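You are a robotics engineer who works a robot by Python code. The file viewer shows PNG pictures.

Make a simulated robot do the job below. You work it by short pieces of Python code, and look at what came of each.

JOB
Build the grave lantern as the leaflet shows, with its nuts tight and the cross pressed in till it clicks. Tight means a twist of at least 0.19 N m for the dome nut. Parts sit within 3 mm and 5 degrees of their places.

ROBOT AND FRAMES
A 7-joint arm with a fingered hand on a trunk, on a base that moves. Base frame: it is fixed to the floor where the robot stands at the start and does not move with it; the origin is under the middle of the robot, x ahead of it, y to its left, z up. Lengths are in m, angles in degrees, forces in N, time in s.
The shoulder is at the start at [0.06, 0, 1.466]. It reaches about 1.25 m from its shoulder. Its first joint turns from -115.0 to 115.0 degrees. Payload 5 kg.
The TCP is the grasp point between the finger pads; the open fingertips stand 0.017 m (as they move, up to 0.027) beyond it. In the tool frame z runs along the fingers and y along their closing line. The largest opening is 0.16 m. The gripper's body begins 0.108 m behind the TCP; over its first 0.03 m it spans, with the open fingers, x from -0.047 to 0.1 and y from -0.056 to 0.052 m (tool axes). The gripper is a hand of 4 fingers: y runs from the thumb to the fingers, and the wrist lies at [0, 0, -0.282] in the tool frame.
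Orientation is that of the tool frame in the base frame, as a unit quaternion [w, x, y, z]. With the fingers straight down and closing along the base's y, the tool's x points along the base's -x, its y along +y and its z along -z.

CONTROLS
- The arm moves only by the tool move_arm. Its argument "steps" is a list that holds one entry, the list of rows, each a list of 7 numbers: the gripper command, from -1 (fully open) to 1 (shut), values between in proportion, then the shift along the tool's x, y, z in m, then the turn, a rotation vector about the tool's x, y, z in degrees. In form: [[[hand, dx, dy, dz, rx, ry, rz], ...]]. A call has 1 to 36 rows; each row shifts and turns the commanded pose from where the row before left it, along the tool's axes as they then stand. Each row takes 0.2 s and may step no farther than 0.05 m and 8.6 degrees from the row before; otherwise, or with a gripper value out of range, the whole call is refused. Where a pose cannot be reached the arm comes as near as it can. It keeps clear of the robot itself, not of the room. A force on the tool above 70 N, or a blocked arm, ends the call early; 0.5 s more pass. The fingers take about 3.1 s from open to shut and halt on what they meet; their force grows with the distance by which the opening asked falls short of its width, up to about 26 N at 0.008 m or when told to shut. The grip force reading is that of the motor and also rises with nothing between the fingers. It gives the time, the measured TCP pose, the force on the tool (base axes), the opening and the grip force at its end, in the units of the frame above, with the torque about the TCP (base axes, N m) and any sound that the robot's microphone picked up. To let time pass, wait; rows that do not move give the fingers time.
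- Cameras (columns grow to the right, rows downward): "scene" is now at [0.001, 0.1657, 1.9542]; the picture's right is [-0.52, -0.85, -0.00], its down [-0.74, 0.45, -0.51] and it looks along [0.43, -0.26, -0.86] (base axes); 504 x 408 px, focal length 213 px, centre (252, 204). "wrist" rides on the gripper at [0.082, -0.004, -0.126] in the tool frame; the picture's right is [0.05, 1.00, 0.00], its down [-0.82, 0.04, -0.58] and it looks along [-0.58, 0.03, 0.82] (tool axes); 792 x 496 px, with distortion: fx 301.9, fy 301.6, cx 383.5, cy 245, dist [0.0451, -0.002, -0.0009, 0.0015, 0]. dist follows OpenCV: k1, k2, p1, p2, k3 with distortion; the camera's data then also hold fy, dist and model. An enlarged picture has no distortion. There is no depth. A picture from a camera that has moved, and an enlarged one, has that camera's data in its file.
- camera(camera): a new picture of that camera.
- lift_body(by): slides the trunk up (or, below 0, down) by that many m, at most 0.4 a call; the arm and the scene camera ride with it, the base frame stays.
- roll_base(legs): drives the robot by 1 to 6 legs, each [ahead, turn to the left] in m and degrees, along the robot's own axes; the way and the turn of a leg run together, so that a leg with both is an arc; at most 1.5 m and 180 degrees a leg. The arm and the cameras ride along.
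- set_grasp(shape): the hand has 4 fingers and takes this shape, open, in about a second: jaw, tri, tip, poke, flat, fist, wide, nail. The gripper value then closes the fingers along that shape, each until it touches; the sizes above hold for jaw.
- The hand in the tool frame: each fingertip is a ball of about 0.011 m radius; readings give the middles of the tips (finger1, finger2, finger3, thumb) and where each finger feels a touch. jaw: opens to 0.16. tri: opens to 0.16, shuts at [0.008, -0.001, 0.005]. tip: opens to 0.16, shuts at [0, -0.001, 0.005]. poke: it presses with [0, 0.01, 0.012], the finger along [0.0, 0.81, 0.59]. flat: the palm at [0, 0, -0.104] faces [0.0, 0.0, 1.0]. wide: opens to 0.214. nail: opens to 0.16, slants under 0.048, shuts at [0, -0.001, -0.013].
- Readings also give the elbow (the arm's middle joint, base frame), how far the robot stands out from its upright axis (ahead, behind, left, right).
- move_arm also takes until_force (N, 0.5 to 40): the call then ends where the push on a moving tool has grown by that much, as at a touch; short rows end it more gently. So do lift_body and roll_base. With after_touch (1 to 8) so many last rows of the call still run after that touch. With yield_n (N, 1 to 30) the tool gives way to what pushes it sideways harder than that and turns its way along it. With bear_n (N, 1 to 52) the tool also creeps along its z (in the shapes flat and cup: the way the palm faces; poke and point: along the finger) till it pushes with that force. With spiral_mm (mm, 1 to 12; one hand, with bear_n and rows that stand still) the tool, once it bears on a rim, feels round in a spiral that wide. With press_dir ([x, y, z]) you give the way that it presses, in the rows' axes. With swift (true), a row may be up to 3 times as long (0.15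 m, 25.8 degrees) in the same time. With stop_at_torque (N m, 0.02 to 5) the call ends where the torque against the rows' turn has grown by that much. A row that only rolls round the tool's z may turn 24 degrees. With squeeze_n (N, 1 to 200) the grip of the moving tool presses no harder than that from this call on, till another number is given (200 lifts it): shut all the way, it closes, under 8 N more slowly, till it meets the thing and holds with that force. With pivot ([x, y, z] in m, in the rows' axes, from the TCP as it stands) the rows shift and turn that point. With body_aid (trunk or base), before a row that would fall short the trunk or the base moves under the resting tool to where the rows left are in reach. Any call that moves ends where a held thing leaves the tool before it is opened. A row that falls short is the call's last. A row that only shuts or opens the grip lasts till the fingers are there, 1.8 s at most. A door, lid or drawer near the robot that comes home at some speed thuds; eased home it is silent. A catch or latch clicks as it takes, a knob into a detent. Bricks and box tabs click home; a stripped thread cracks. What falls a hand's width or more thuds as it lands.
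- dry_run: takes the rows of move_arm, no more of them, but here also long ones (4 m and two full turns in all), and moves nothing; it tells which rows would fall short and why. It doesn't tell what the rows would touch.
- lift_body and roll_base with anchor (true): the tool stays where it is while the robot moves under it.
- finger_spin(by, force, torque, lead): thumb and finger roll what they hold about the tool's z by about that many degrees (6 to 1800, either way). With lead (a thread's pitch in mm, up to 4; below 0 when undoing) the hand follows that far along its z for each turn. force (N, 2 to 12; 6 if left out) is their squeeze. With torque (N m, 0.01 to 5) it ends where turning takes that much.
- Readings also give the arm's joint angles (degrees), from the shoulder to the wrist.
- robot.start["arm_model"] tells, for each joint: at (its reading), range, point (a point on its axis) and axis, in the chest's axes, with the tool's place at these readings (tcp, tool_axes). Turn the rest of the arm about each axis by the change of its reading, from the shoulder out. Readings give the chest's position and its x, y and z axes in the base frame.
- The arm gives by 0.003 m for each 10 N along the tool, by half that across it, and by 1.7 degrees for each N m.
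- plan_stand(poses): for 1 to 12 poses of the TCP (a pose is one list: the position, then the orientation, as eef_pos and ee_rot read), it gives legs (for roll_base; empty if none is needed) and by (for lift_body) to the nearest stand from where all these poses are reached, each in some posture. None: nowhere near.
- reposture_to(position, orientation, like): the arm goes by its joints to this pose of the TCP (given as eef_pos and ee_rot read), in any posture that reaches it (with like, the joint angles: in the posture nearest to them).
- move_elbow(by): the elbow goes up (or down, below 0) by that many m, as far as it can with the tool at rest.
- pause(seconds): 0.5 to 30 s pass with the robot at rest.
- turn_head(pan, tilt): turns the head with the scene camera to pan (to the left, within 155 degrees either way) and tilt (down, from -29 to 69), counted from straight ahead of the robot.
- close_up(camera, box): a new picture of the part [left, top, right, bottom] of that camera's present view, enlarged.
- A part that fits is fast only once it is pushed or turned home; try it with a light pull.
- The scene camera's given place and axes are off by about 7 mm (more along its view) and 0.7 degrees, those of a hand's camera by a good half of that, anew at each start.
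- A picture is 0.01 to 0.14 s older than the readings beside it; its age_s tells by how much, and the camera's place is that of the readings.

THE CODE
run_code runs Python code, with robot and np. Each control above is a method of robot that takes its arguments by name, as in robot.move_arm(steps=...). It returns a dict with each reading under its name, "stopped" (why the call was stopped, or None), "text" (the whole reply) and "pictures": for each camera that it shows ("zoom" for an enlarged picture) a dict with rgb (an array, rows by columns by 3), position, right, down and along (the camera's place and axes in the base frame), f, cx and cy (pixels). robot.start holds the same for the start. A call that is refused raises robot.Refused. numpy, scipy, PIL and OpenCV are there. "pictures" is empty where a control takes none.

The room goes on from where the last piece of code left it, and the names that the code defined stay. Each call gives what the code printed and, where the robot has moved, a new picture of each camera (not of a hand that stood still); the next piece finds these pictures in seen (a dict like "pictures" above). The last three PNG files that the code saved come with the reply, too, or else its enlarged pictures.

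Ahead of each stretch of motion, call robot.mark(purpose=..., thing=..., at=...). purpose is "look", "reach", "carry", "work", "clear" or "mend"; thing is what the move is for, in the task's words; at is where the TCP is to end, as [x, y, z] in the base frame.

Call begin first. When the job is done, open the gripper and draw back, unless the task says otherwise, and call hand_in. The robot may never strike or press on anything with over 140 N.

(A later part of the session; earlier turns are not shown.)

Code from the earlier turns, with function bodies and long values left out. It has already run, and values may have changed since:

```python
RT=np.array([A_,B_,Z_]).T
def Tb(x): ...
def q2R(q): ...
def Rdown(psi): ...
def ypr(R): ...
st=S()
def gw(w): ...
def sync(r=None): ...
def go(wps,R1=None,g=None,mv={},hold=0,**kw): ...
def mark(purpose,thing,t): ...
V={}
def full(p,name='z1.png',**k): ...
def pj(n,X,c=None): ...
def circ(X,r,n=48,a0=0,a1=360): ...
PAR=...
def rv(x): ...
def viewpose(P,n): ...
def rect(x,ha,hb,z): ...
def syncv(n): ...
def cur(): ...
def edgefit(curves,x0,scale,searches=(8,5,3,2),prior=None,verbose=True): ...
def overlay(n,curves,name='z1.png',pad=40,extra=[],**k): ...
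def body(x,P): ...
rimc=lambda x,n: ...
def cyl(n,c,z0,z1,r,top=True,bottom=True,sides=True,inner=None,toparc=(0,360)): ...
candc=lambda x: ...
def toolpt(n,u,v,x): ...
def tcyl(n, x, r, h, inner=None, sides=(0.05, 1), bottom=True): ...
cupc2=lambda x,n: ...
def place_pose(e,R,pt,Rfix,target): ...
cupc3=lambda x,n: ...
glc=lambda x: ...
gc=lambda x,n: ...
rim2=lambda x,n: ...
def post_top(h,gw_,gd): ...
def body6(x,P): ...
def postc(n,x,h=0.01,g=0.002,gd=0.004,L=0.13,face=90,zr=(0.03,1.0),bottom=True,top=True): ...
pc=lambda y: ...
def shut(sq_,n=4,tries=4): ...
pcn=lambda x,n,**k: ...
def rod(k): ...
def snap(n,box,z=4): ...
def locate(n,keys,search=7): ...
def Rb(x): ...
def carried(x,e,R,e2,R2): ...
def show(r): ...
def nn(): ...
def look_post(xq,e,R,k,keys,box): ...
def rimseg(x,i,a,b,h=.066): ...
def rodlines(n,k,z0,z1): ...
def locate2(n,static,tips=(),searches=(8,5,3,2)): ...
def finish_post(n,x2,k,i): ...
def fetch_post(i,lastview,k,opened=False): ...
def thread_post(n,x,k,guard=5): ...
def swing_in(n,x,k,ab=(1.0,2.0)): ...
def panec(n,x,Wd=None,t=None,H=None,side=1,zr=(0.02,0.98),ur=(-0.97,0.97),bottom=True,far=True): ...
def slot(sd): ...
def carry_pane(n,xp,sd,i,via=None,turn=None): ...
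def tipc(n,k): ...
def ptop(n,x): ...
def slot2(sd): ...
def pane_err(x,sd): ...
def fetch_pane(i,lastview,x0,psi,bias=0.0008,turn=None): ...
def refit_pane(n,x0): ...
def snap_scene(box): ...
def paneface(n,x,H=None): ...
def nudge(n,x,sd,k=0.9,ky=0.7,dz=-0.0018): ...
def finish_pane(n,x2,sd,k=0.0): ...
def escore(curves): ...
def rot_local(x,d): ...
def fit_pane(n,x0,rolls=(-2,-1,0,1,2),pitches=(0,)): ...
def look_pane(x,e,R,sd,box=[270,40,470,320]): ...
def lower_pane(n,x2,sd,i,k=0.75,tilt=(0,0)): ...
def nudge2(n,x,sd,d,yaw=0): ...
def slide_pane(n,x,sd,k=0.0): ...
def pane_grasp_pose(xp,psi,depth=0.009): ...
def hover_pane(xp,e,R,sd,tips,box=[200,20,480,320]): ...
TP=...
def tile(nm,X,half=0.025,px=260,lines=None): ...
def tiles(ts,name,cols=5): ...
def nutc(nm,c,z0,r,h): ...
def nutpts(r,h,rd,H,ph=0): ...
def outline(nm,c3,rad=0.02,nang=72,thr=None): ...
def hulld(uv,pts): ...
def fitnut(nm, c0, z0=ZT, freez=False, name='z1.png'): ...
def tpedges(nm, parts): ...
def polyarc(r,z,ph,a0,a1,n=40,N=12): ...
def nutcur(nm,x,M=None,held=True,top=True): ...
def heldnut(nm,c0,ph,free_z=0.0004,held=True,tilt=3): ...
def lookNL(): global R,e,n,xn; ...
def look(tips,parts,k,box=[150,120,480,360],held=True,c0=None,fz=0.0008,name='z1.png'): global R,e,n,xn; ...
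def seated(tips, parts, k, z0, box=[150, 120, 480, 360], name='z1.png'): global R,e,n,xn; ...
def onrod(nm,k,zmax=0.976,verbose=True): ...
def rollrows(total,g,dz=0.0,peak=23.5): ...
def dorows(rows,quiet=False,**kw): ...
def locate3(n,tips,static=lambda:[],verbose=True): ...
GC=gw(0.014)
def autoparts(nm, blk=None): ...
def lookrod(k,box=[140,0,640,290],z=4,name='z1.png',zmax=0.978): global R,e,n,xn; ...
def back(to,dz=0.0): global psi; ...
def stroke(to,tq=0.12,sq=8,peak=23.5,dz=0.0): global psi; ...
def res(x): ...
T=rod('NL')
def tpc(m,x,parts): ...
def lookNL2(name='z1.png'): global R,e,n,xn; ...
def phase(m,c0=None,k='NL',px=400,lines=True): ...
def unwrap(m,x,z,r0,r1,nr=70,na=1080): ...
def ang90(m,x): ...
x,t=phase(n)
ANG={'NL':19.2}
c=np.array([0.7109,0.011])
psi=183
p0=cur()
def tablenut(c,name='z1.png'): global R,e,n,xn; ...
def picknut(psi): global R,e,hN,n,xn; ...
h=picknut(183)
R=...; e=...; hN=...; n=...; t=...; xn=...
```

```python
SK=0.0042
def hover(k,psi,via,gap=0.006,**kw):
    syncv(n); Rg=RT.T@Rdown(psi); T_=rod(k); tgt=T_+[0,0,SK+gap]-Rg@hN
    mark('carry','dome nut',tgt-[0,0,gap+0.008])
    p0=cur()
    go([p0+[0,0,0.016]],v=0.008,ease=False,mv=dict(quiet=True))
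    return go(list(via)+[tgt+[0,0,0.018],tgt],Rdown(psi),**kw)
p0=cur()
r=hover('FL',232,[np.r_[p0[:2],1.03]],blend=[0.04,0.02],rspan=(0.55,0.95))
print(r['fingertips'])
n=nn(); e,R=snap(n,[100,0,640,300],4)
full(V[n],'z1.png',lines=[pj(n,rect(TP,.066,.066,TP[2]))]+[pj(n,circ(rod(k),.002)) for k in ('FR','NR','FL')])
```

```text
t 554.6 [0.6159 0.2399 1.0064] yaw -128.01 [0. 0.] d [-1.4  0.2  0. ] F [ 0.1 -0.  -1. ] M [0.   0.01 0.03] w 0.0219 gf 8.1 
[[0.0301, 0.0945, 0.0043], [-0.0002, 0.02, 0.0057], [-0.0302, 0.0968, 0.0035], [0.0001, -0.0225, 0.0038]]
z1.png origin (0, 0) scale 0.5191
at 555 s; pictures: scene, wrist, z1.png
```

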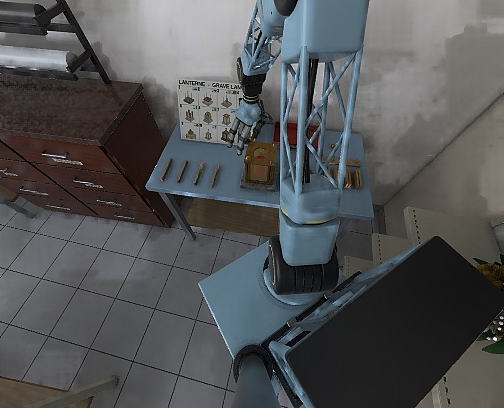

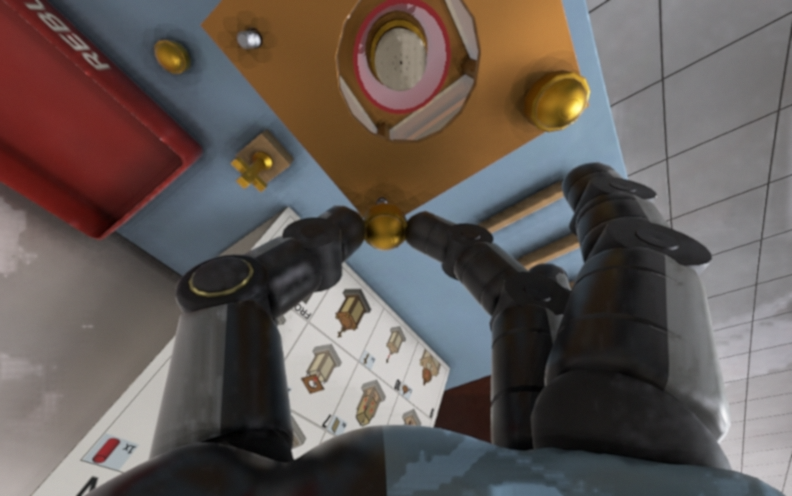

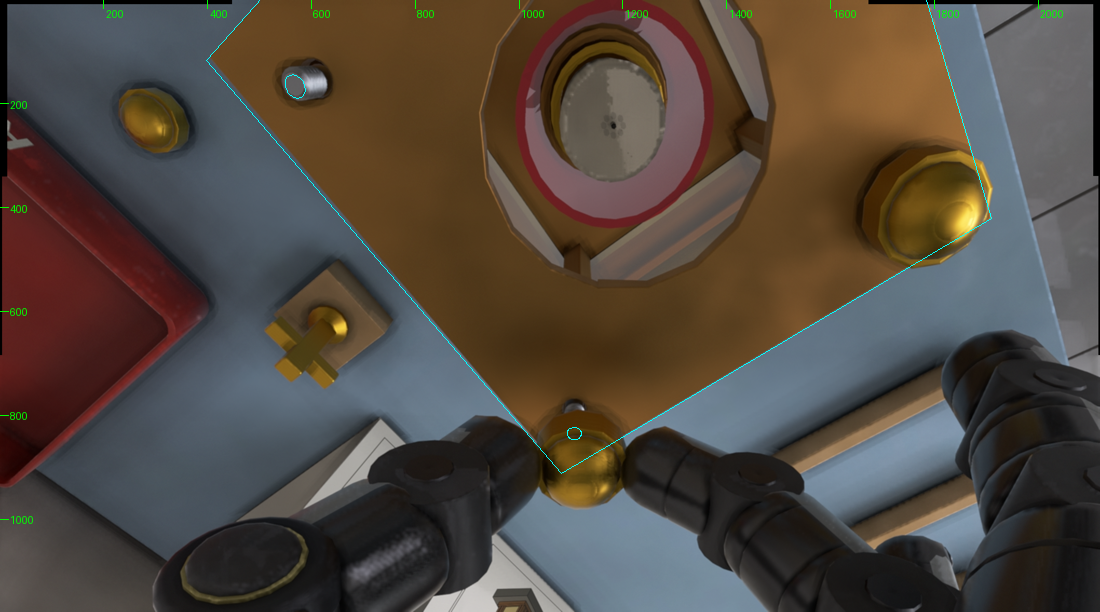

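```python
def locate4(n,tips,nuts,parts=None,verbose=True):
    S,_=autoparts(n) if parts is None else (tpedges(n,parts),0)
    loc=[(P-np.r_[TP[:2],0])@rv([0,0,TP[3]]) for _,P in S]
    def fixed(d):
        PAR['v_'+n]=np.array(d); V[n]['est']=viewpose(PAR,n)
        return sum([tipc(n,k) for k in tips],[])+sum([nutcur(n,np.r_[rod(k)[:2],TP[2]+SK,0,0,ANG[k]],top=False)[:3] for k in nuts],[])
    def plate(x): return [(n,P@rv([0,0,x[2]]).T+[x[0],x[1],0]) for P in loc]
    G=np.arange(-2.2,2.21,.4)
    best=max((escore(fixed([a,b,0,0,0,0])),a,b) for a in G for b in G); d=np.array([best[1],best[2],0,0,0,0])
    d=edgefit(fixed,d,[1]*6,searches=(3,2),prior=[1,1,.6,.05,.05,.08],verbose=False); fixed(d)
    g=np.arange(-.0006,.00061,.0003)
    best=max((escore(plate([0.5674+a,0.1881+b,y])),a,b,y) for a in g for b in g for y in np.arange(-.9,0.21,0.15)) if loc else (0,0,0,-.4)
    f=lambda x: fixed(x[3:])+plate(x[:3])
    x=edgefit(f,np.r_[0.5674+best[1],0.1881+best[2],best[3],d],[.001,.001]+[1]*7,searches=(3,2,2),prior=np.r_[.0005,.0005,.4,1.2,1.2,.9,.06,.06,.1],verbose=False)
    C=f(x)
    if verbose: print('plate',np.round(x[:3],4),'view',np.round(x[3:],2))
    return V[n]['_tcp'],C
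def heldfit(nm,c0):
    x,_=phase(nm,c0=c0)
    return edgefit(lambda x: nutcur(nm,x),x,[.001]*3+[1]*3,searches=(3,2,2),prior=[.002,.002,.0002,1,1,10],verbose=False)
def aim(k,tips,nuts,box=[100,0,640,300],name='z1.png'):
    global n,e,R,xn,hN
    n=nn(); e,R=snap(n,box,5); (e,R),C=locate4(n,tips,nuts)
    xn=heldfit(n,e+R@hN); hN=R.T@(xn[:3]-e)
    ax=rv([xn[3],xn[4],0])@[0,0,1.]; d=rod(k)-(xn[:3]-SK*ax)
    print('tcp',e,ypr(RT@R),'in hand',np.round(hN*1000,1),'tilt',np.round(xn[3:5],1),'base to rod tip mm',np.round(d*1000,1))
    overlay(n,C+nutcur(n,xn),name); return d
RODS_ON=['NL']
d=aim('FL',['FR'],['NL'],box=[180,0,620,290])
```

```text
plate [ 0.5671  0.1886 -0.6082] view [ 0.46  0.37  0.52  0.07  0.01 -0.16]
w140 phase 28.5 in hand [ 0.4 -1.1 16.3] [(np.float32(8.4), 29), (np.float32(8.4), 29), (np.float32(8.4), 29), (np.float32(8.4), 29), (np.float32(8.4), 28), (np.float32(8.4), 28)]
tcp [0.6162 0.2408 1.0061] (np.float64(-128.16), array([-0.05,  0.07])) in hand [ 0.3 -1.1 16.3] tilt [ 0.2 -0.2] base to rod tip mm [ 0.8 -1.5 -5.1]
z1.png origin (112, 0) scale 0.587
at 555 s; pictures: z1.png
```

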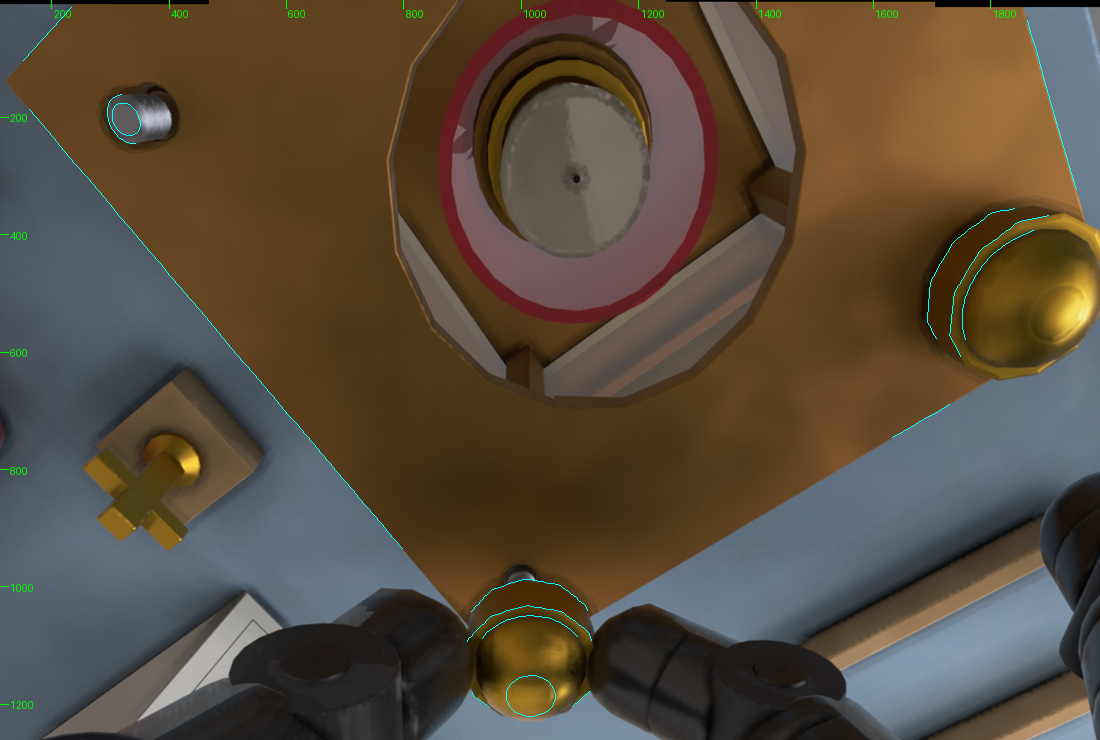

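```python
TP[[0,1,3]]=0.5671,0.1886,-0.6
def seat(k,d,tips,nuts,box,tol=0.0009):
    syncv(n)
    if np.hypot(d[0],d[1])>0.0006:
        r=go([cur()+[0.8*d[0],0.8*d[1],d[2]+0.001]],v=0.003,ease=False)
        d=aim(k,tips,nuts,box); syncv(n)
        if np.hypot(d[0],d[1])>tol: return d,False
    r=go([cur()+[0,0,d[2]-0.010]],v=0.0018,ease=False,mv=dict(until_force=2.5))
    d=aim(k,tips,nuts,box,name='z2.png'); return d,True
d,ok=seat('FL',d,['FR'],['NL'],[180,0,640,290]); print(ok)
```

```text
t 555.5 [0.6179 0.2389 1.0035] yaw -128.01 [-0.08  0.08] d [ 1.1 -0.7  1.5] F [-0.2 -0.1 -1.1] M [-0.06 -0.01 -0.01] w 0.0219 gf 7.3 
plate [ 0.5671  0.1887 -0.6463] view [ 0.04  0.46  0.24  0.03  0.01 -0.17]
w141 phase 28.5 in hand [ 0.5 -1.1 16.1] [(np.float32(8.4), 28), (np.float32(8.4), 29), (np.float32(8.4), 29), (np.float32(8.1), 26), (np.float32(8.4), 28), (np.float32(8.4), 28)]
tcp [0.6177 0.2393 1.003 ] (np.float64(-128.22), array([-0.05,  0.11])) in hand [ 0.5 -1.1 16.1] tilt [ 0.  -0.2] base to rod tip mm [-0.7  0.1 -2.2]
z1.png origin (120, 0) scale 0.578
t 557.5 [0.6166 0.2401 0.9927] yaw -128.01 [0. 0.] d [-1.1  0.8  1.9] F [-1.   0.5 -1.1] M [0.   0.   0.01] w 0.0218 gf 7.6 STOP stopped in row 7: the force on the tool changed by as much as was aske
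plate [ 0.5672  0.1887 -0.581 ] view [ 0.78  0.    0.1   0.05  0.   -0.17]
w142 phase 22.7 in hand [ 1.8 -0.8 16.6] [(np.float32(10.5), 23), (np.float32(10.5), 23), (np.float32(10.5), 23), (np.float32(10.5), 23), (np.float32(10.5), 23), (np.float32(10.5), 23)]
tcp [0.6182 0.2401 0.9932] (np.float64(-128.2), array([-0.05,  0.09])) in hand [ 1.8 -0.8 16.6] tilt [-0.   0.1] base to rod tip mm [-0.   0.2  8.1]
z2.png origin (75, 0) scale 0.5475
True
at 558 s; pictures: scene, wrist, z1.png, z2.png
```

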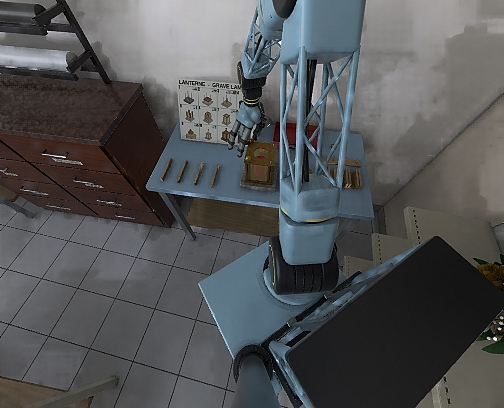

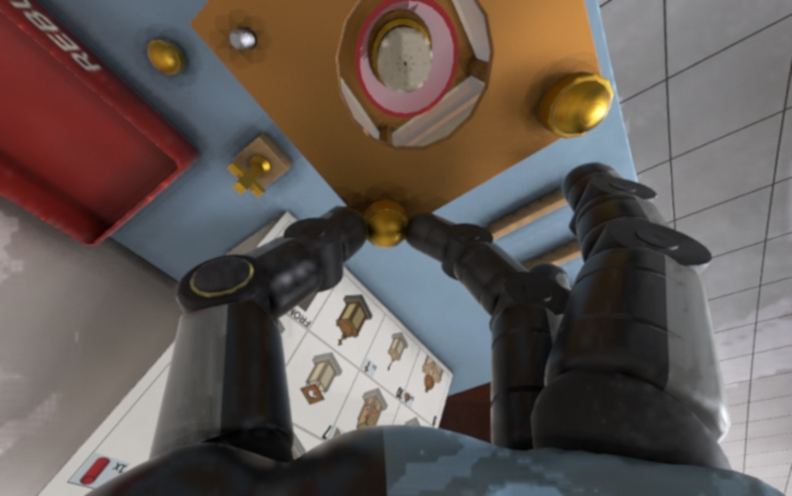

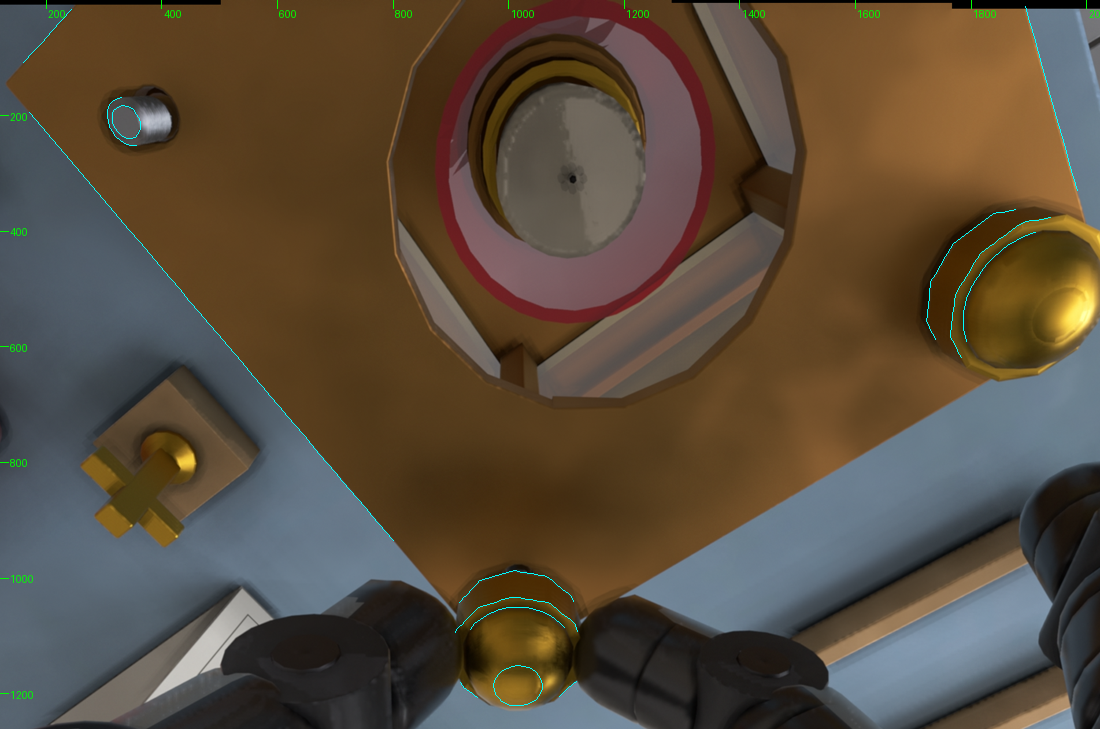

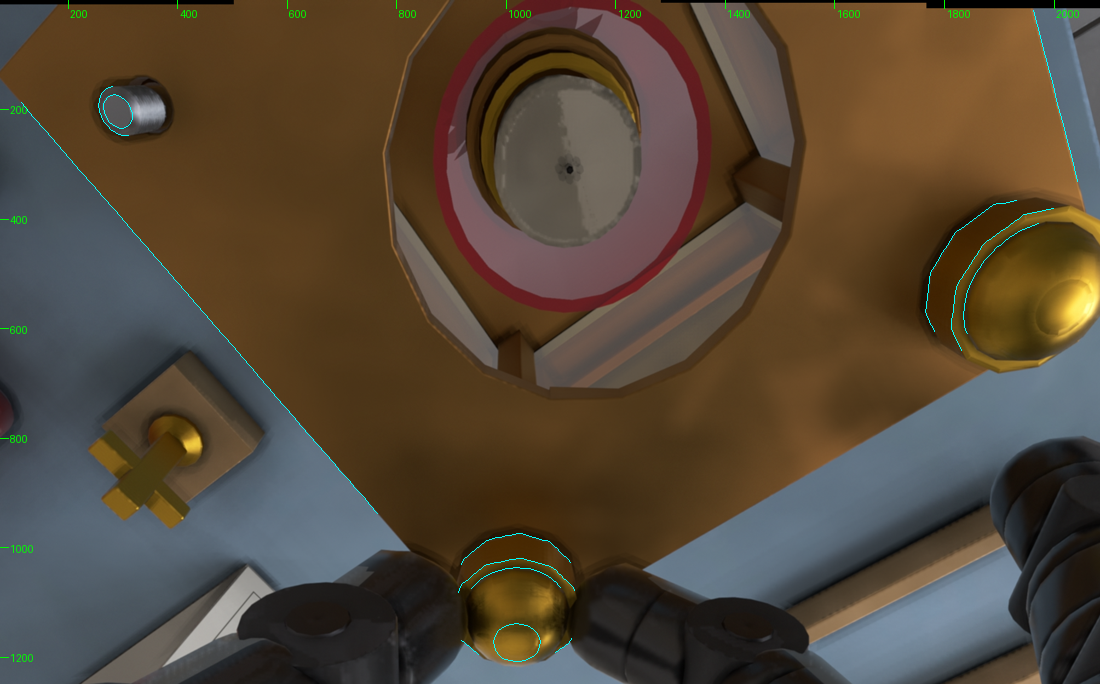

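```python
K='FL'; T=rod(K); psi=232; hi,lo=232,32
def nutstate(k,zb,name=None):
    global n,e,R,xn
    n=nn(); e,R=snap(n,[320,170,452,270],6)
    import io,contextlib
    with contextlib.redirect_stdout(io.StringIO()): xn,t=phase(n,c0=np.r_[rod(k)[:2],TP[2]+zb])
    a=ang90(n,xn); h=R.T@(xn[:3]-e)
    if name: t.save(name)
    print('   angle',a[0],'(amp %.3f err %.1f)'%(a[2],np.abs(a[1]).min()),'in hand',np.round(h*1000,1),'prism over plate %.1f'%((xn[2]-TP[2])*1000)); return a[0],h
mark('work','dome nut',np.r_[T[:2],TP[2]+0.021])
a0,h=nutstate(K,0.0087)
rows=rollrows(hi-lo,1.0)
for row in rows[:3]: row[1]=0.0004
r=dorows(rows,bear_n=3,stop_at_torque=0.1); sync(r); psi=lo
a1,h=nutstate(K,0.0082,'z1.png'); print('turned (mod 90)',(a0-a1)%90)
```

```text
angle 83.1 (amp 0.069 err 0.0) in hand [ 1.7 -0.8 16.7] prism over plate 8.5
t 561.3 [0.6153 0.2382 0.9903] yaw 31.68 [-0.05 -0.32] d [-0.4 -1.2 -2.4] F [-0.  -0.6  2.1] M [-0.03  0.02  0.01] w 0.0221 gf 8.1 
   angle 62.1 (amp 0.071 err 0.2) in hand [ 1.5 -0.7 15.1] prism over plate 7.3
turned (mod 90) 20.999999999999993
at 561 s; pictures: scene, wrist, z1.png
```

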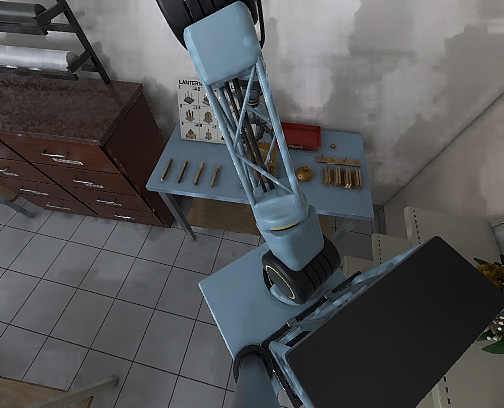

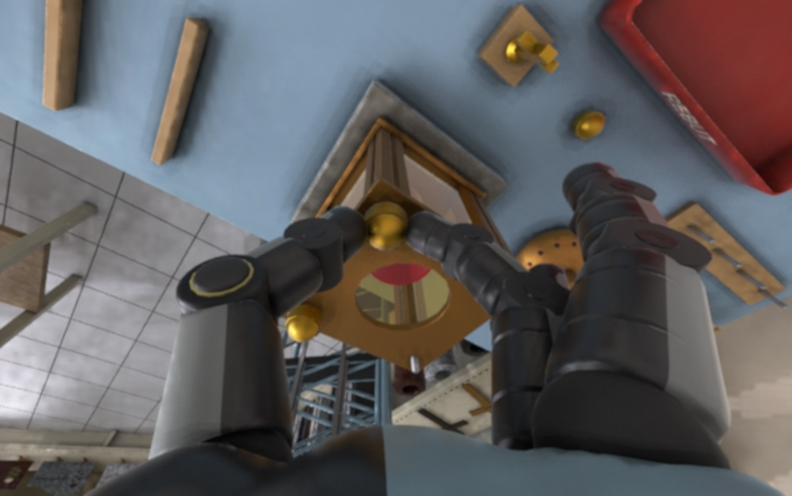

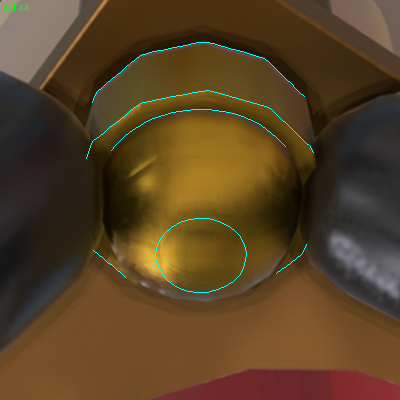

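```python
GO=gw(0.033)
def cycle(k,zb,fix=(0,0,0),tq=0.07,span=None,sq=8):
    global psi
    rows=rollrows(psi-hi,GO); Rc=st.R.copy(); m=len(rows); f=np.array(fix,float)/m
    for row in rows:
        row[1:4]=[float(v) for v in Rc.T@(RT@f)]; Rc=Rc@rv(row[4:7])
    r=dorows([[GO,0,0,0,0,0,0]]+rows+[[GC,0,0,0,0,0,0]],squeeze_n=sq); psi=hi
    a0,h0=nutstate(k,zb); R0=R.copy()
    to=lo if span is None else hi-span
    r=dorows(rollrows(psi-to,GC),stop_at_torque=tq)
    if r['stopped']: y=ypr(q2R(r['ee_rot']))[0]; psi=to+((y-to+10)%360)-10
    else: psi=to
    a1,h1=nutstate(k,zb-0.0005,'z1.png'); print('   hand turned',round(hi-psi,1),'nut lag',round((hi-psi-(a0-a1)+45)%90-45,1))
    off=(R0@h0+R@h1)/2; print('   mean offset',np.round(off[:2]*1000,1),'tcp over plate',round((e[2]-TP[2])*1000,1))
    return r,off,a1
tot=201
r,off,a1=cycle(K,0.008,fix=(0.0005,0.0003,0))
r,off,a1=cycle(K,0.0074,fix=np.r_[off[:2]*0.6*(np.hypot(*off[:2])>0.0008),0])
```

```text
t 566.4 [0.6175 0.2375 0.9894] yaw -128.01 [-0.08 -0.08] d [ 1.7 -1.  -0.9] F [0.4 0.1 0.2] M [ 0.03  0.01 -0.01] w 0.022 gf 8.2 
   angle 63.1 (amp 0.070 err 0.1) in hand [ 0.3 -0.2 14.8] prism over plate 7.6
t 568.9 [0.616  0.2391 0.9905] yaw 31.91 [-0.21 -0.3 ] d [0.2 0.6 0.2] F [-0.4 -1.2  0.3] M [-0.02  0.01 -0.01] w 0.0213 gf 8.1 
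   angle 52.5 (amp 0.073 err 0.5) in hand [ 0.3 -0.3 15.1] prism over plate 7.0
   hand turned 200 nut lag 9.4
   mean offset [0. 0.] tcp over plate 22.1
t 573.6 [0.6164 0.2394 0.9901] yaw -128.01 [-0.08  0.08] d [ 0.6  0.9 -0.2] F [-1.1  0.4  0.2] M [-0.02  0.02  0.01] w 0.0225 gf 7.8 
   angle 52.8 (amp 0.072 err 0.2) in hand [ 1.4 -0.6 14.9] prism over plate 6.8
t 576.2 [0.6161 0.2386 0.9901] yaw 31.91 [-0.19 -0.14] d [ 0.2  0.1 -0.2] F [ 0.2 -1.4 -0.1] M [ 0.01 -0.    0.01] w 0.0204 gf 7.9 
   angle 52.4 (amp 0.071 err 0.5) in hand [ 0.6 -0.8 15. ] prism over plate 7.2
   hand turned 200 nut lag 19.6
   mean offset [-0.2 -0.2] tcp over plate 22.3
at 576 s; pictures: scene, wrist, z1.png
```

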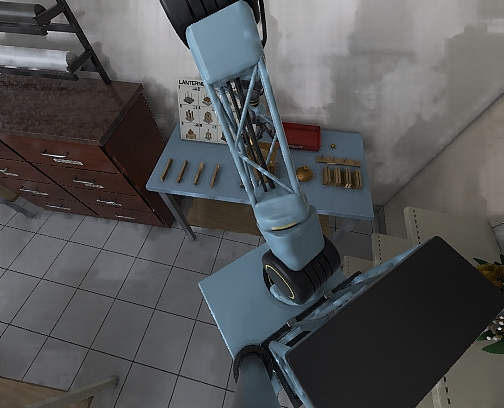

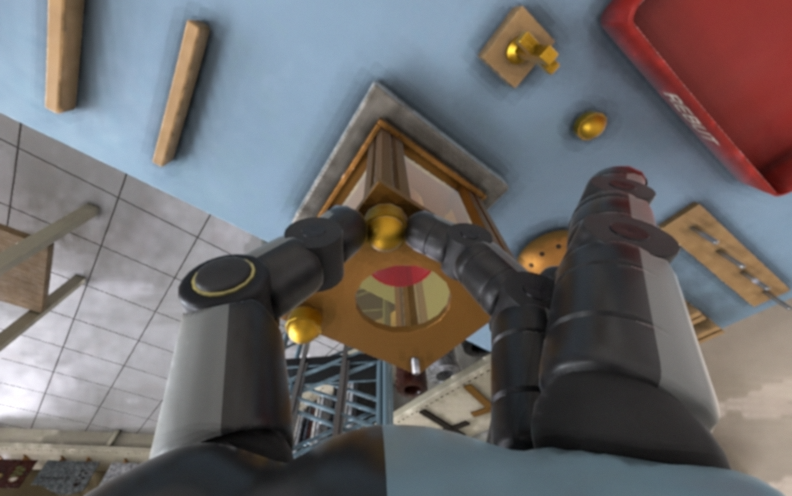

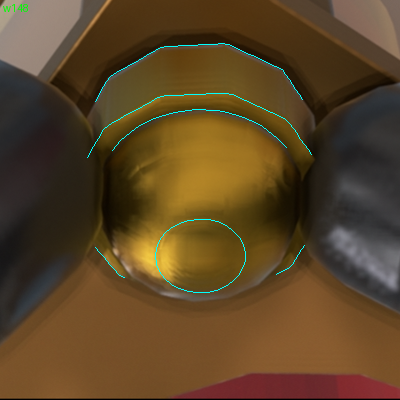

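```python
def height(k,tips,nuts,parts,box,name='z1.png'):
    global n,e,R,xn
    n=nn(); e,R=snap(n,box,6); (e,R),C=locate4(n,tips,nuts,parts)
    T_=rod(k); x=edgefit(lambda x: nutcur(n,x),np.r_[T_[:2],xn[2],0,0,xn[5]],[.001]*3+[1]*3,searches=(8,4,2,2),prior=[.00001,.00001,.003,.05,.05,10],verbose=False)
    y=edgefit(lambda x: nutcur(n,x),x,[.001]*3+[1]*3,searches=(3,2,2),prior=[.003,.003,.003,.05,.05,10],verbose=False)
    print('on axis: prism over plate %.2f; free: %.2f off'%((x[2]-TP[2])*1000,(y[2]-TP[2])*1000),np.round((y[:2]-T_[:2])*1000,2),'tcp over plate %.1f'%((e[2]-TP[2])*1000)); xn=x
    overlay(n,C+nutcur(n,x),name)
height('FL',['NR'],['NL'],[(0,3,0.02,0.1),(0,1,0.02,0.1),(3,2,0.35,0.97),(2,1,0.03,0.8)],[270,160,510,385])
sn=snap_scene([225,130,295,200]); full(V[sn],'z2.png')
```

```text
plate [ 0.5672  0.1887 -0.53  ] view [ 0.77 -0.81 -0.03  0.07 -0.01 -0.13]
on axis: prism over plate 6.54; free: 7.05 off [0.24 0.26] tcp over plate 22.2
z1.png origin (70, 102) scale 0.7359
z2.png origin (0, 0) scale 2.1378
at 576 s; pictures: z1.png, z2.png
```

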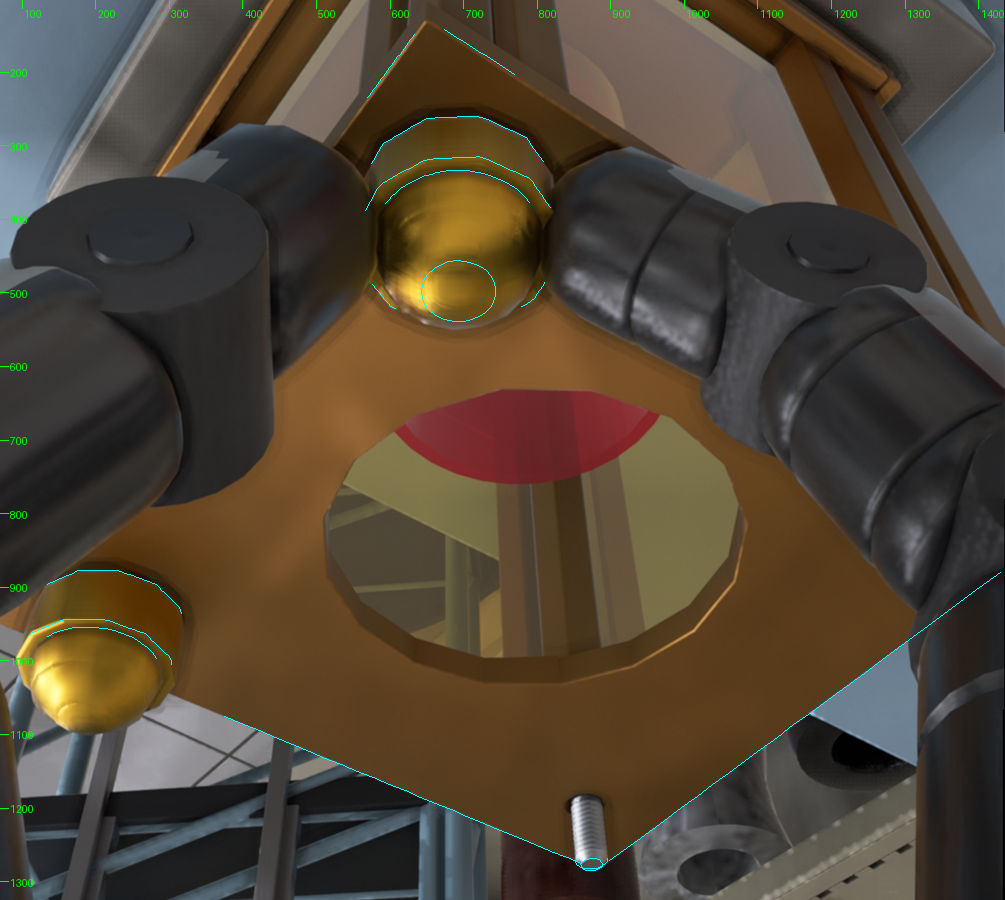

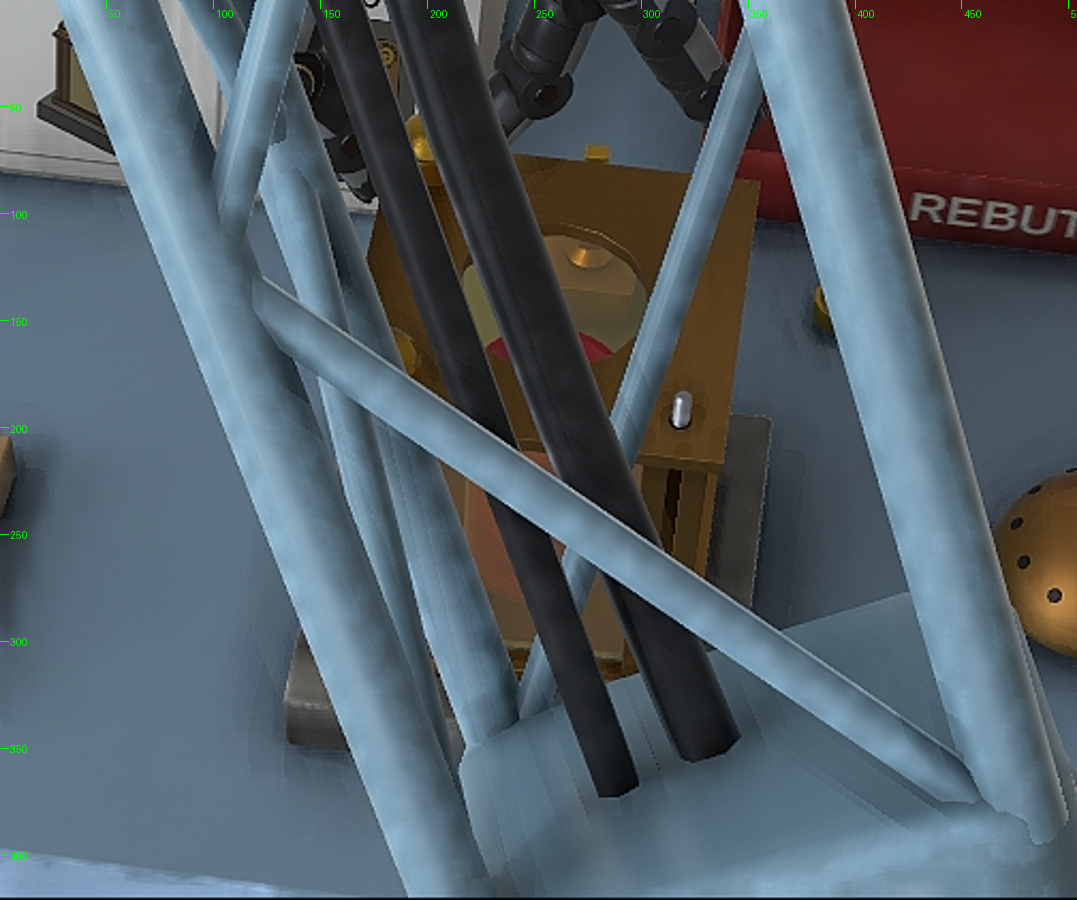

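```python
hi,lo=234,30; tot=572; zb=0.007; off=np.zeros(3)
for i in range(4):
    prev=a1
    r,off,a1=cycle(K,zb,fix=np.r_[off[:2]*0.6*(np.hypot(*off[:2])>0.0008),-0.0002])
    net=(prev-a1-165)%90+165; tot+=net; zb-=net/360e3; print('net',net,'total',tot)
    if r['stopped'] or not 170<net<220: break
```

```text
t 580.9 [0.6161 0.2394 0.9907] yaw -125.82 [-0.16 -0.17] d [0.3 0.9 0.6] F [-1.8  0.4 -0.1] M [-0.01  0.01  0.  ] w 0.0217 gf 8.1 
   angle 52.6 (amp 0.073 err 0.5) in hand [ 1.2 -0.6 16. ] prism over plate 6.6
t 583.6 [0.6164 0.2388 0.9903] yaw 29.49 [-0.09 -0.07] d [0.5 0.3 0.2] F [ 0.7 -0.2 -1.6] M [0.02 0.01 0.01] w 0.0195 gf 8.5 
   angle 50.1 (amp 0.072 err 0.4) in hand [ 0.2 -0.7 15.7] prism over plate 6.4
   hand turned 204 nut lag 21.5
   mean offset [-0.2 -0.3] tcp over plate 22.1
net 182.3 total 754.3
t 588.7 [0.616  0.2392 0.991 ] yaw -126.16 [ 0.09 -0.24] d [0.1 0.6 1.1] F [-2.1  0.9  0. ] M [0.04 0.03 0.03] w 0.0226 gf 8.0 
   angle 50.4 (amp 0.068 err 0.3) in hand [ 0.9 -0.7 16.8] prism over plate 6.7
t 591.3 [0.6166 0.2383 0.9908] yaw 29.96 [-0.23  0.12] d [ 0.8 -0.3  0.9] F [-0.5 -1.9 -0.3] M [0.   0.01 0.01] w 0.0216 gf 8.2 
   angle 30.1 (amp 0.076 err 0.3) in hand [ 0.4 -0.6 17.1] prism over plate 6.1
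   hand turned 204 nut lag 3.7
   mean offset [ 0.  -0.2] tcp over plate 23.3
net 200.0 total 954.3
t 596.2 [0.6188 0.2377 0.9892] yaw -126.27 [ 0.17 -0.32] d [ 3.  -0.9 -0.5] F [-1.4 -0.   0.1] M [-0.01  0.01 -0.04] w 0.0195 gf 7.4 
   angle 30.1 (amp 0.071 err 0.4) in hand [ 1.  -0.1 16.3] prism over plate 5.0
t 598.8 [0.6168 0.2384 0.9898] yaw 29.73 [-0.16  0.03] d [ 0.9 -0.1  0.1] F [-1.4  0.8 -0.6] M [-0.02  0.01  0.03] w 0.0184 gf 7.8 
   angle 8.5 (amp 0.070 err 0.5) in hand [ 0.8 -0.8 17. ] prism over plate 4.9
   hand turned 204 nut lag 2.4
   mean offset [-0.1  0.1] tcp over plate 21.8
net 201.6 total 1155.8999999999999
t 603.9 [0.6174 0.2383 0.9897] yaw -125.93 [0.08 0.08] d [ 1.6 -0.3  0.2] F [ 0.7  0.4 -0.6] M [ 0.03 -0.02 -0.01] w 0.0194 gf 7.8 
   angle 8.6 (amp 0.072 err 0.2) in hand [ 0.5  0.2 17.2] prism over plate 4.7
t 606.5 [0.6171 0.2386 0.9897] yaw 29.49 [-0.12 -0.23] d [1.2 0.1 0.2] F [-2.6  0.1  1.7] M [0.05 0.05 0.03] w 0.0189 gf 7.8 
   angle 4.5 (amp 0.066 err 0.6) in hand [ 0.5 -0.7 17.4] prism over plate 4.7
   hand turned 204 nut lag 19.9
   mean offset [-0.2  0.3] tcp over plate 22.2
net 184.0 total 1339.8999999999999
at 607 s; pictures: scene, wrist, z1.png
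```

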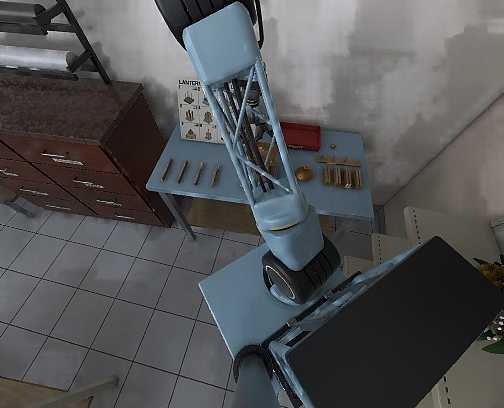

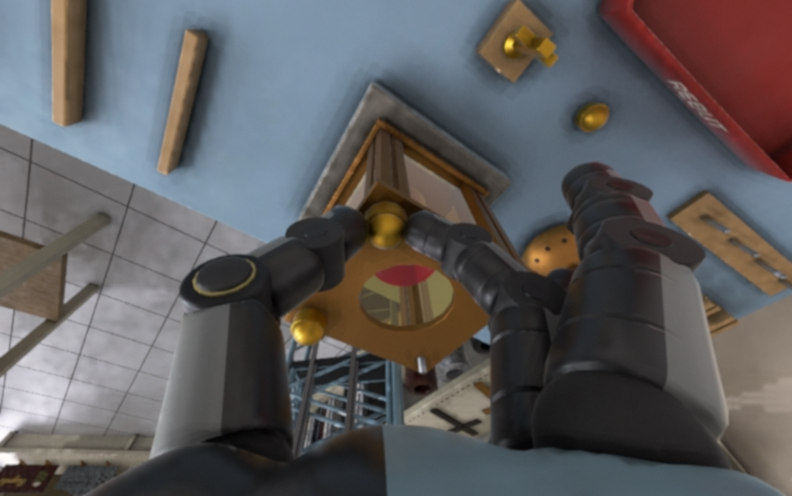

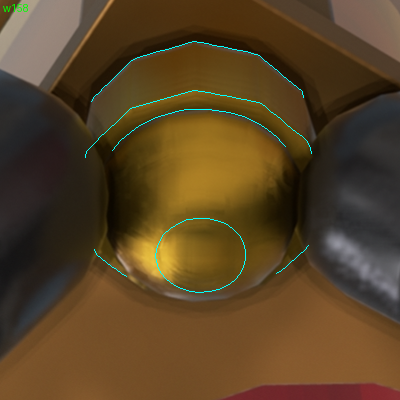

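```python
height('FL',['NR'],['NL'],[(0,3,0.02,0.1),(0,1,0.02,0.1),(3,2,0.35,0.97),(2,1,0.03,0.8)],[270,160,510,385])
```

```text
plate [ 0.5675  0.1887 -0.7533] view [ 0.41 -0.59  0.36  0.08 -0.24  0.  ]
on axis: prism over plate 5.49; free: 5.22 off [-0.12  0.1 ] tcp over plate 22.5
z1.png origin (100, 94) scale 0.7341
at 607 s; pictures: z1.png
```

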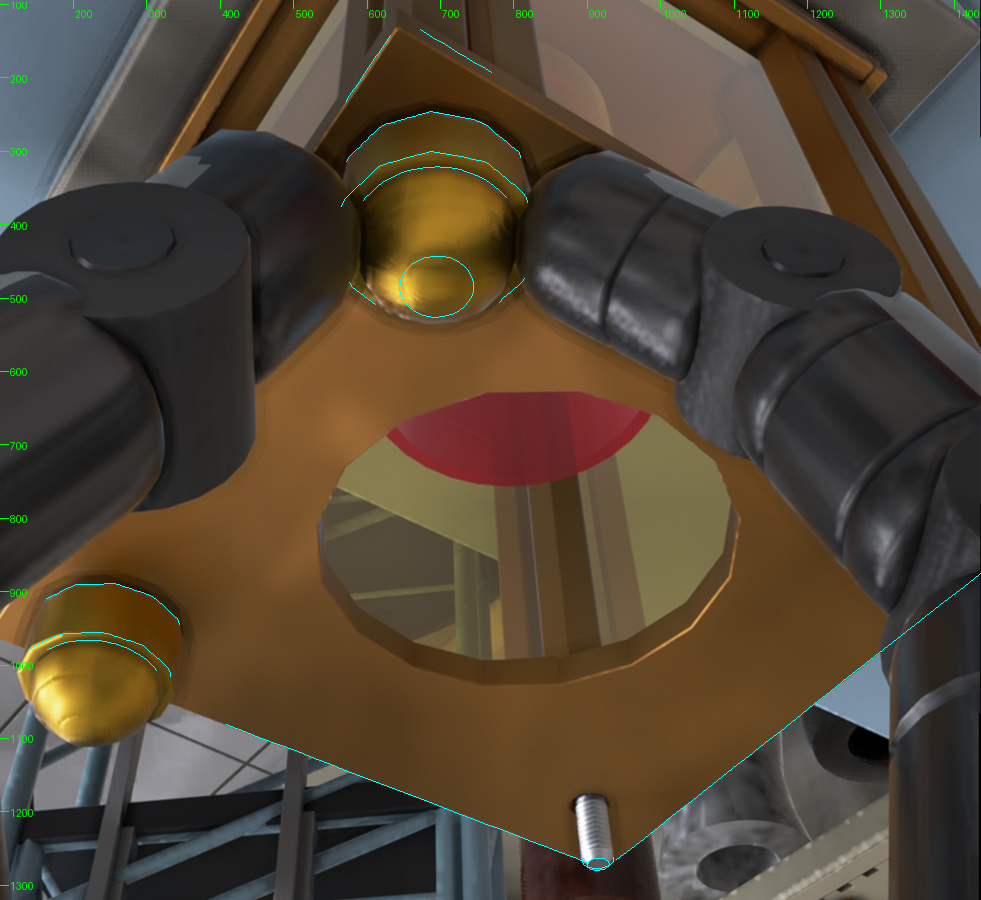

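```python
def cycle(k,zb,fix=(0,0,0),tq=0.07,span=None,sq=8,peak=23.5,gc=None):
    global psi
    gc=GC if gc is None else gc
    rows=rollrows(psi-hi,GO); Rc=st.R.copy(); m=len(rows); f=np.array(fix,float)/m
    for row in rows:
        row[1:4]=[float(v) for v in Rc.T@(RT@f)]; Rc=Rc@rv(row[4:7])
    r=dorows([[GO,0,0,0,0,0,0]]+rows+[[gc,0,0,0,0,0,0]],squeeze_n=sq); psi=hi
    a0,h0=nutstate(k,zb); R0=R.copy()
    to=lo if span is None else hi-span
    r=dorows(rollrows(psi-to,gc,peak=peak),stop_at_torque=tq)
    if r['stopped']: y=ypr(q2R(r['ee_rot']))[0]; psi=to+((y-to+10)%360)-10; print(r['stopped'])
    else: psi=to
    a1,h1=nutstate(k,zb-0.0005,'z1.png'); print('   hand turned',round(hi-psi,1),'nut lag',round((hi-psi-(a0-a1)+45)%90-45,1),'s',round((a1+15-(psi-90)+15)%30-15,1))
    off=(R0@h0+R@h1)/2; print('   mean offset',np.round(off[:2]*1000,1),'tcp over plate',round((e[2]-TP[2])*1000,1))
    return r,off,a1
r,off,a1=cycle(K,0.0049,fix=(0,0,-0.0006),sq=12,peak=16,gc=1.0)
```

```text
t 611.7 [0.6176 0.2379 0.9893] yaw -125.93 [0. 0.] d [ 1.7 -0.6  0.4] F [-1.9 -0.1 -0.6] M [0.01 0.03 0.03] w 0.0182 gf 11.8 
   angle 3.1 (amp 0.067 err 0.2) in hand [ 0.5 -0.4 16.8] prism over plate 4.3
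t 614.9 [0.6156 0.2382 0.9888] yaw 29.73 [-0.25 -0.04] d [-0.2 -0.3 -0.1] F [-1.4 -2.8  0. ] M [-0.02 -0.01  0.03] w 0.0181 gf 12.2 
   angle 81.2 (amp 0.071 err 0.1) in hand [ 1.5 -0.7 16.9] prism over plate 3.9
   hand turned 204 nut lag 12.1 s 6.2
   mean offset [0.5 0.3] tcp over plate 20.8
at 615 s; pictures: scene, wrist, z1.png
```

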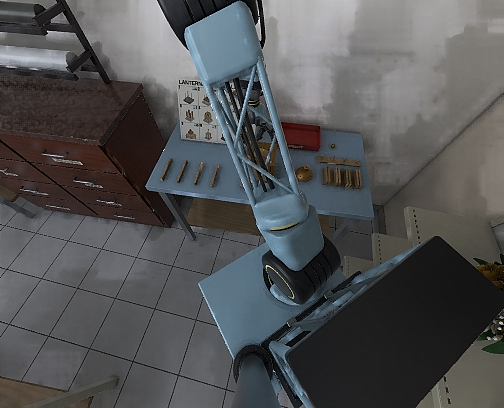

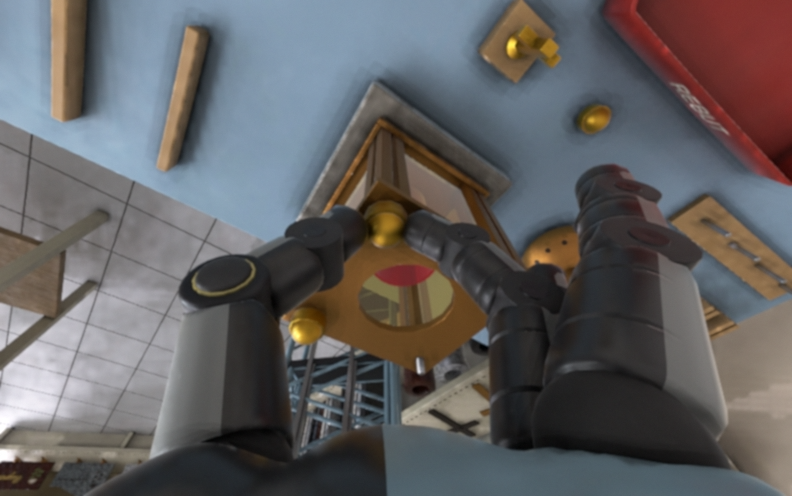

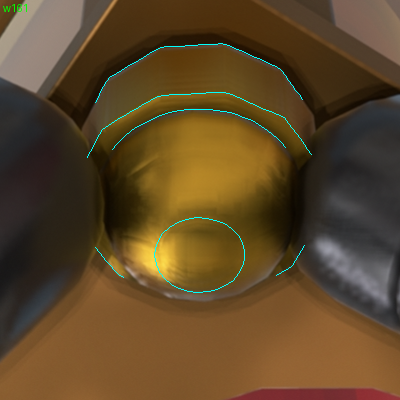

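```python
r,off,a1=cycle(K,0.0044,fix=(0.0002,0.0002,0),sq=12,peak=16,gc=1.0)
```

```text
t 620.2 [0.6167 0.2385 0.9879] yaw -125.82 [-0.08 -0.08] d [ 0.7 -0.3 -1. ] F [-1.4 -0.2  0.2] M [0.02 0.01 0.  ] w 0.0163 gf 12.3 
   angle 81.3 (amp 0.069 err 0.2) in hand [ 1.2 -0.6 17.1] prism over plate 3.9
t 622.3 [0.6186 0.2387 0.9909] yaw 165.89 [ 0.3  -0.28] d [2.5 0.  2. ] F [-1.7 -0.3  2.9] M [-0.05  0.04  0.07] w 0.0162 gf 12.0 STOP stopped in row 6: the torque grew by the amount asked; the commanded p
stopped in row 6: the torque grew by the amount asked; the commanded pose is now the measured one
   angle 62.0 (amp 0.074 err 0.4) in hand [ 2.1 -1.3 19.4] prism over plate 4.2
   hand turned 68.1 nut lag -41.2 s 1.1
   mean offset [-1.2 -1.1] tcp over plate 23.6
at 622 s; pictures: scene, wrist, z1.png
```

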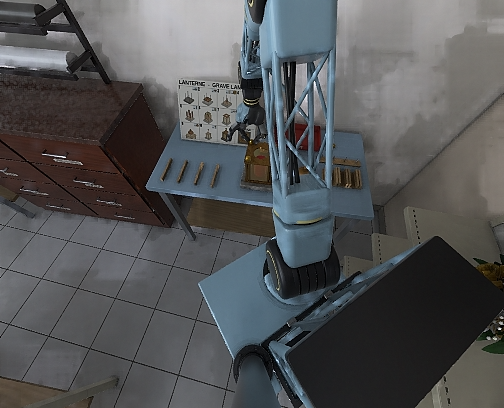

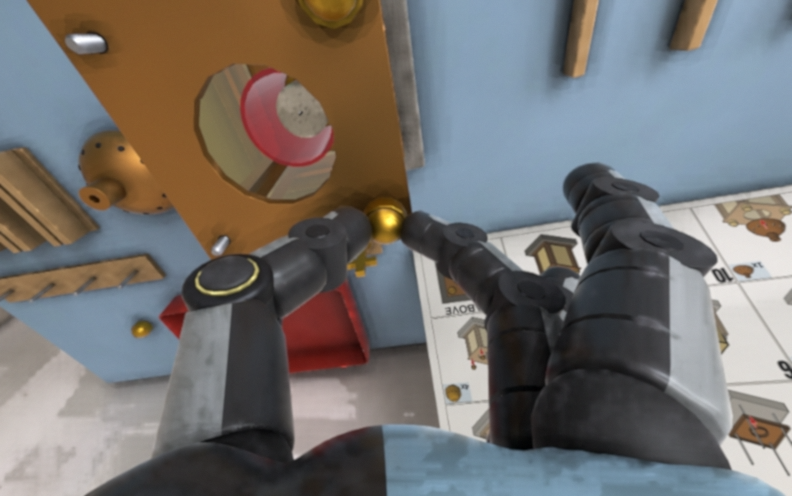

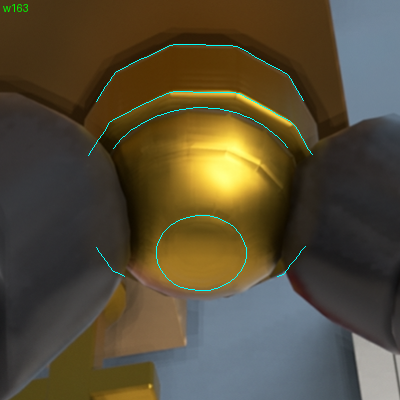

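```python
def svalue(a,psi_): return (a+15-(psi_-90)+15)%30-15
def trim(k,h,a,s_want=1.0,g=gw(0.029),first_open=False,zt=0.0168):
    d=h-np.array([0,-0.0008,zt]); y=ypr(RT@R)[0]; ds=s_want-svalue(a,y); ds=(ds+15)%30-15
    m=max(2,int(np.ceil(abs(ds)/8)))
    rows=([[g,0,0,0,0,0,0]] if first_open else [])+[[g,d[0]/m,d[1]/m,d[2]/m,0,0,ds/m]]*m
    r=dorows(rows); a,h=nutstate(k,SK,'z1.png'); print('   s',round(svalue(a,ypr(RT@R)[0]),1)); return a,h
a,h=trim(K,np.array([0.0021,-0.0013,0.0194])*[0.7,1,0.97],a1,first_open=True)
```

```text
t 624.2 [0.6182 0.2381 0.9888] yaw 165.89 [ 0.28 -0.17] d [ 1.1 -0.5 -0.1] F [-1.1  0.   0.2] M [-0.04  0.   -0.01] w 0.0287 gf 0.1 
   angle 62.2 (amp 0.063 err 0.6) in hand [ 1.1 -0.7 17.3] prism over plate 4.1
   s 1.3
at 624 s; pictures: scene, wrist, z1.png
```

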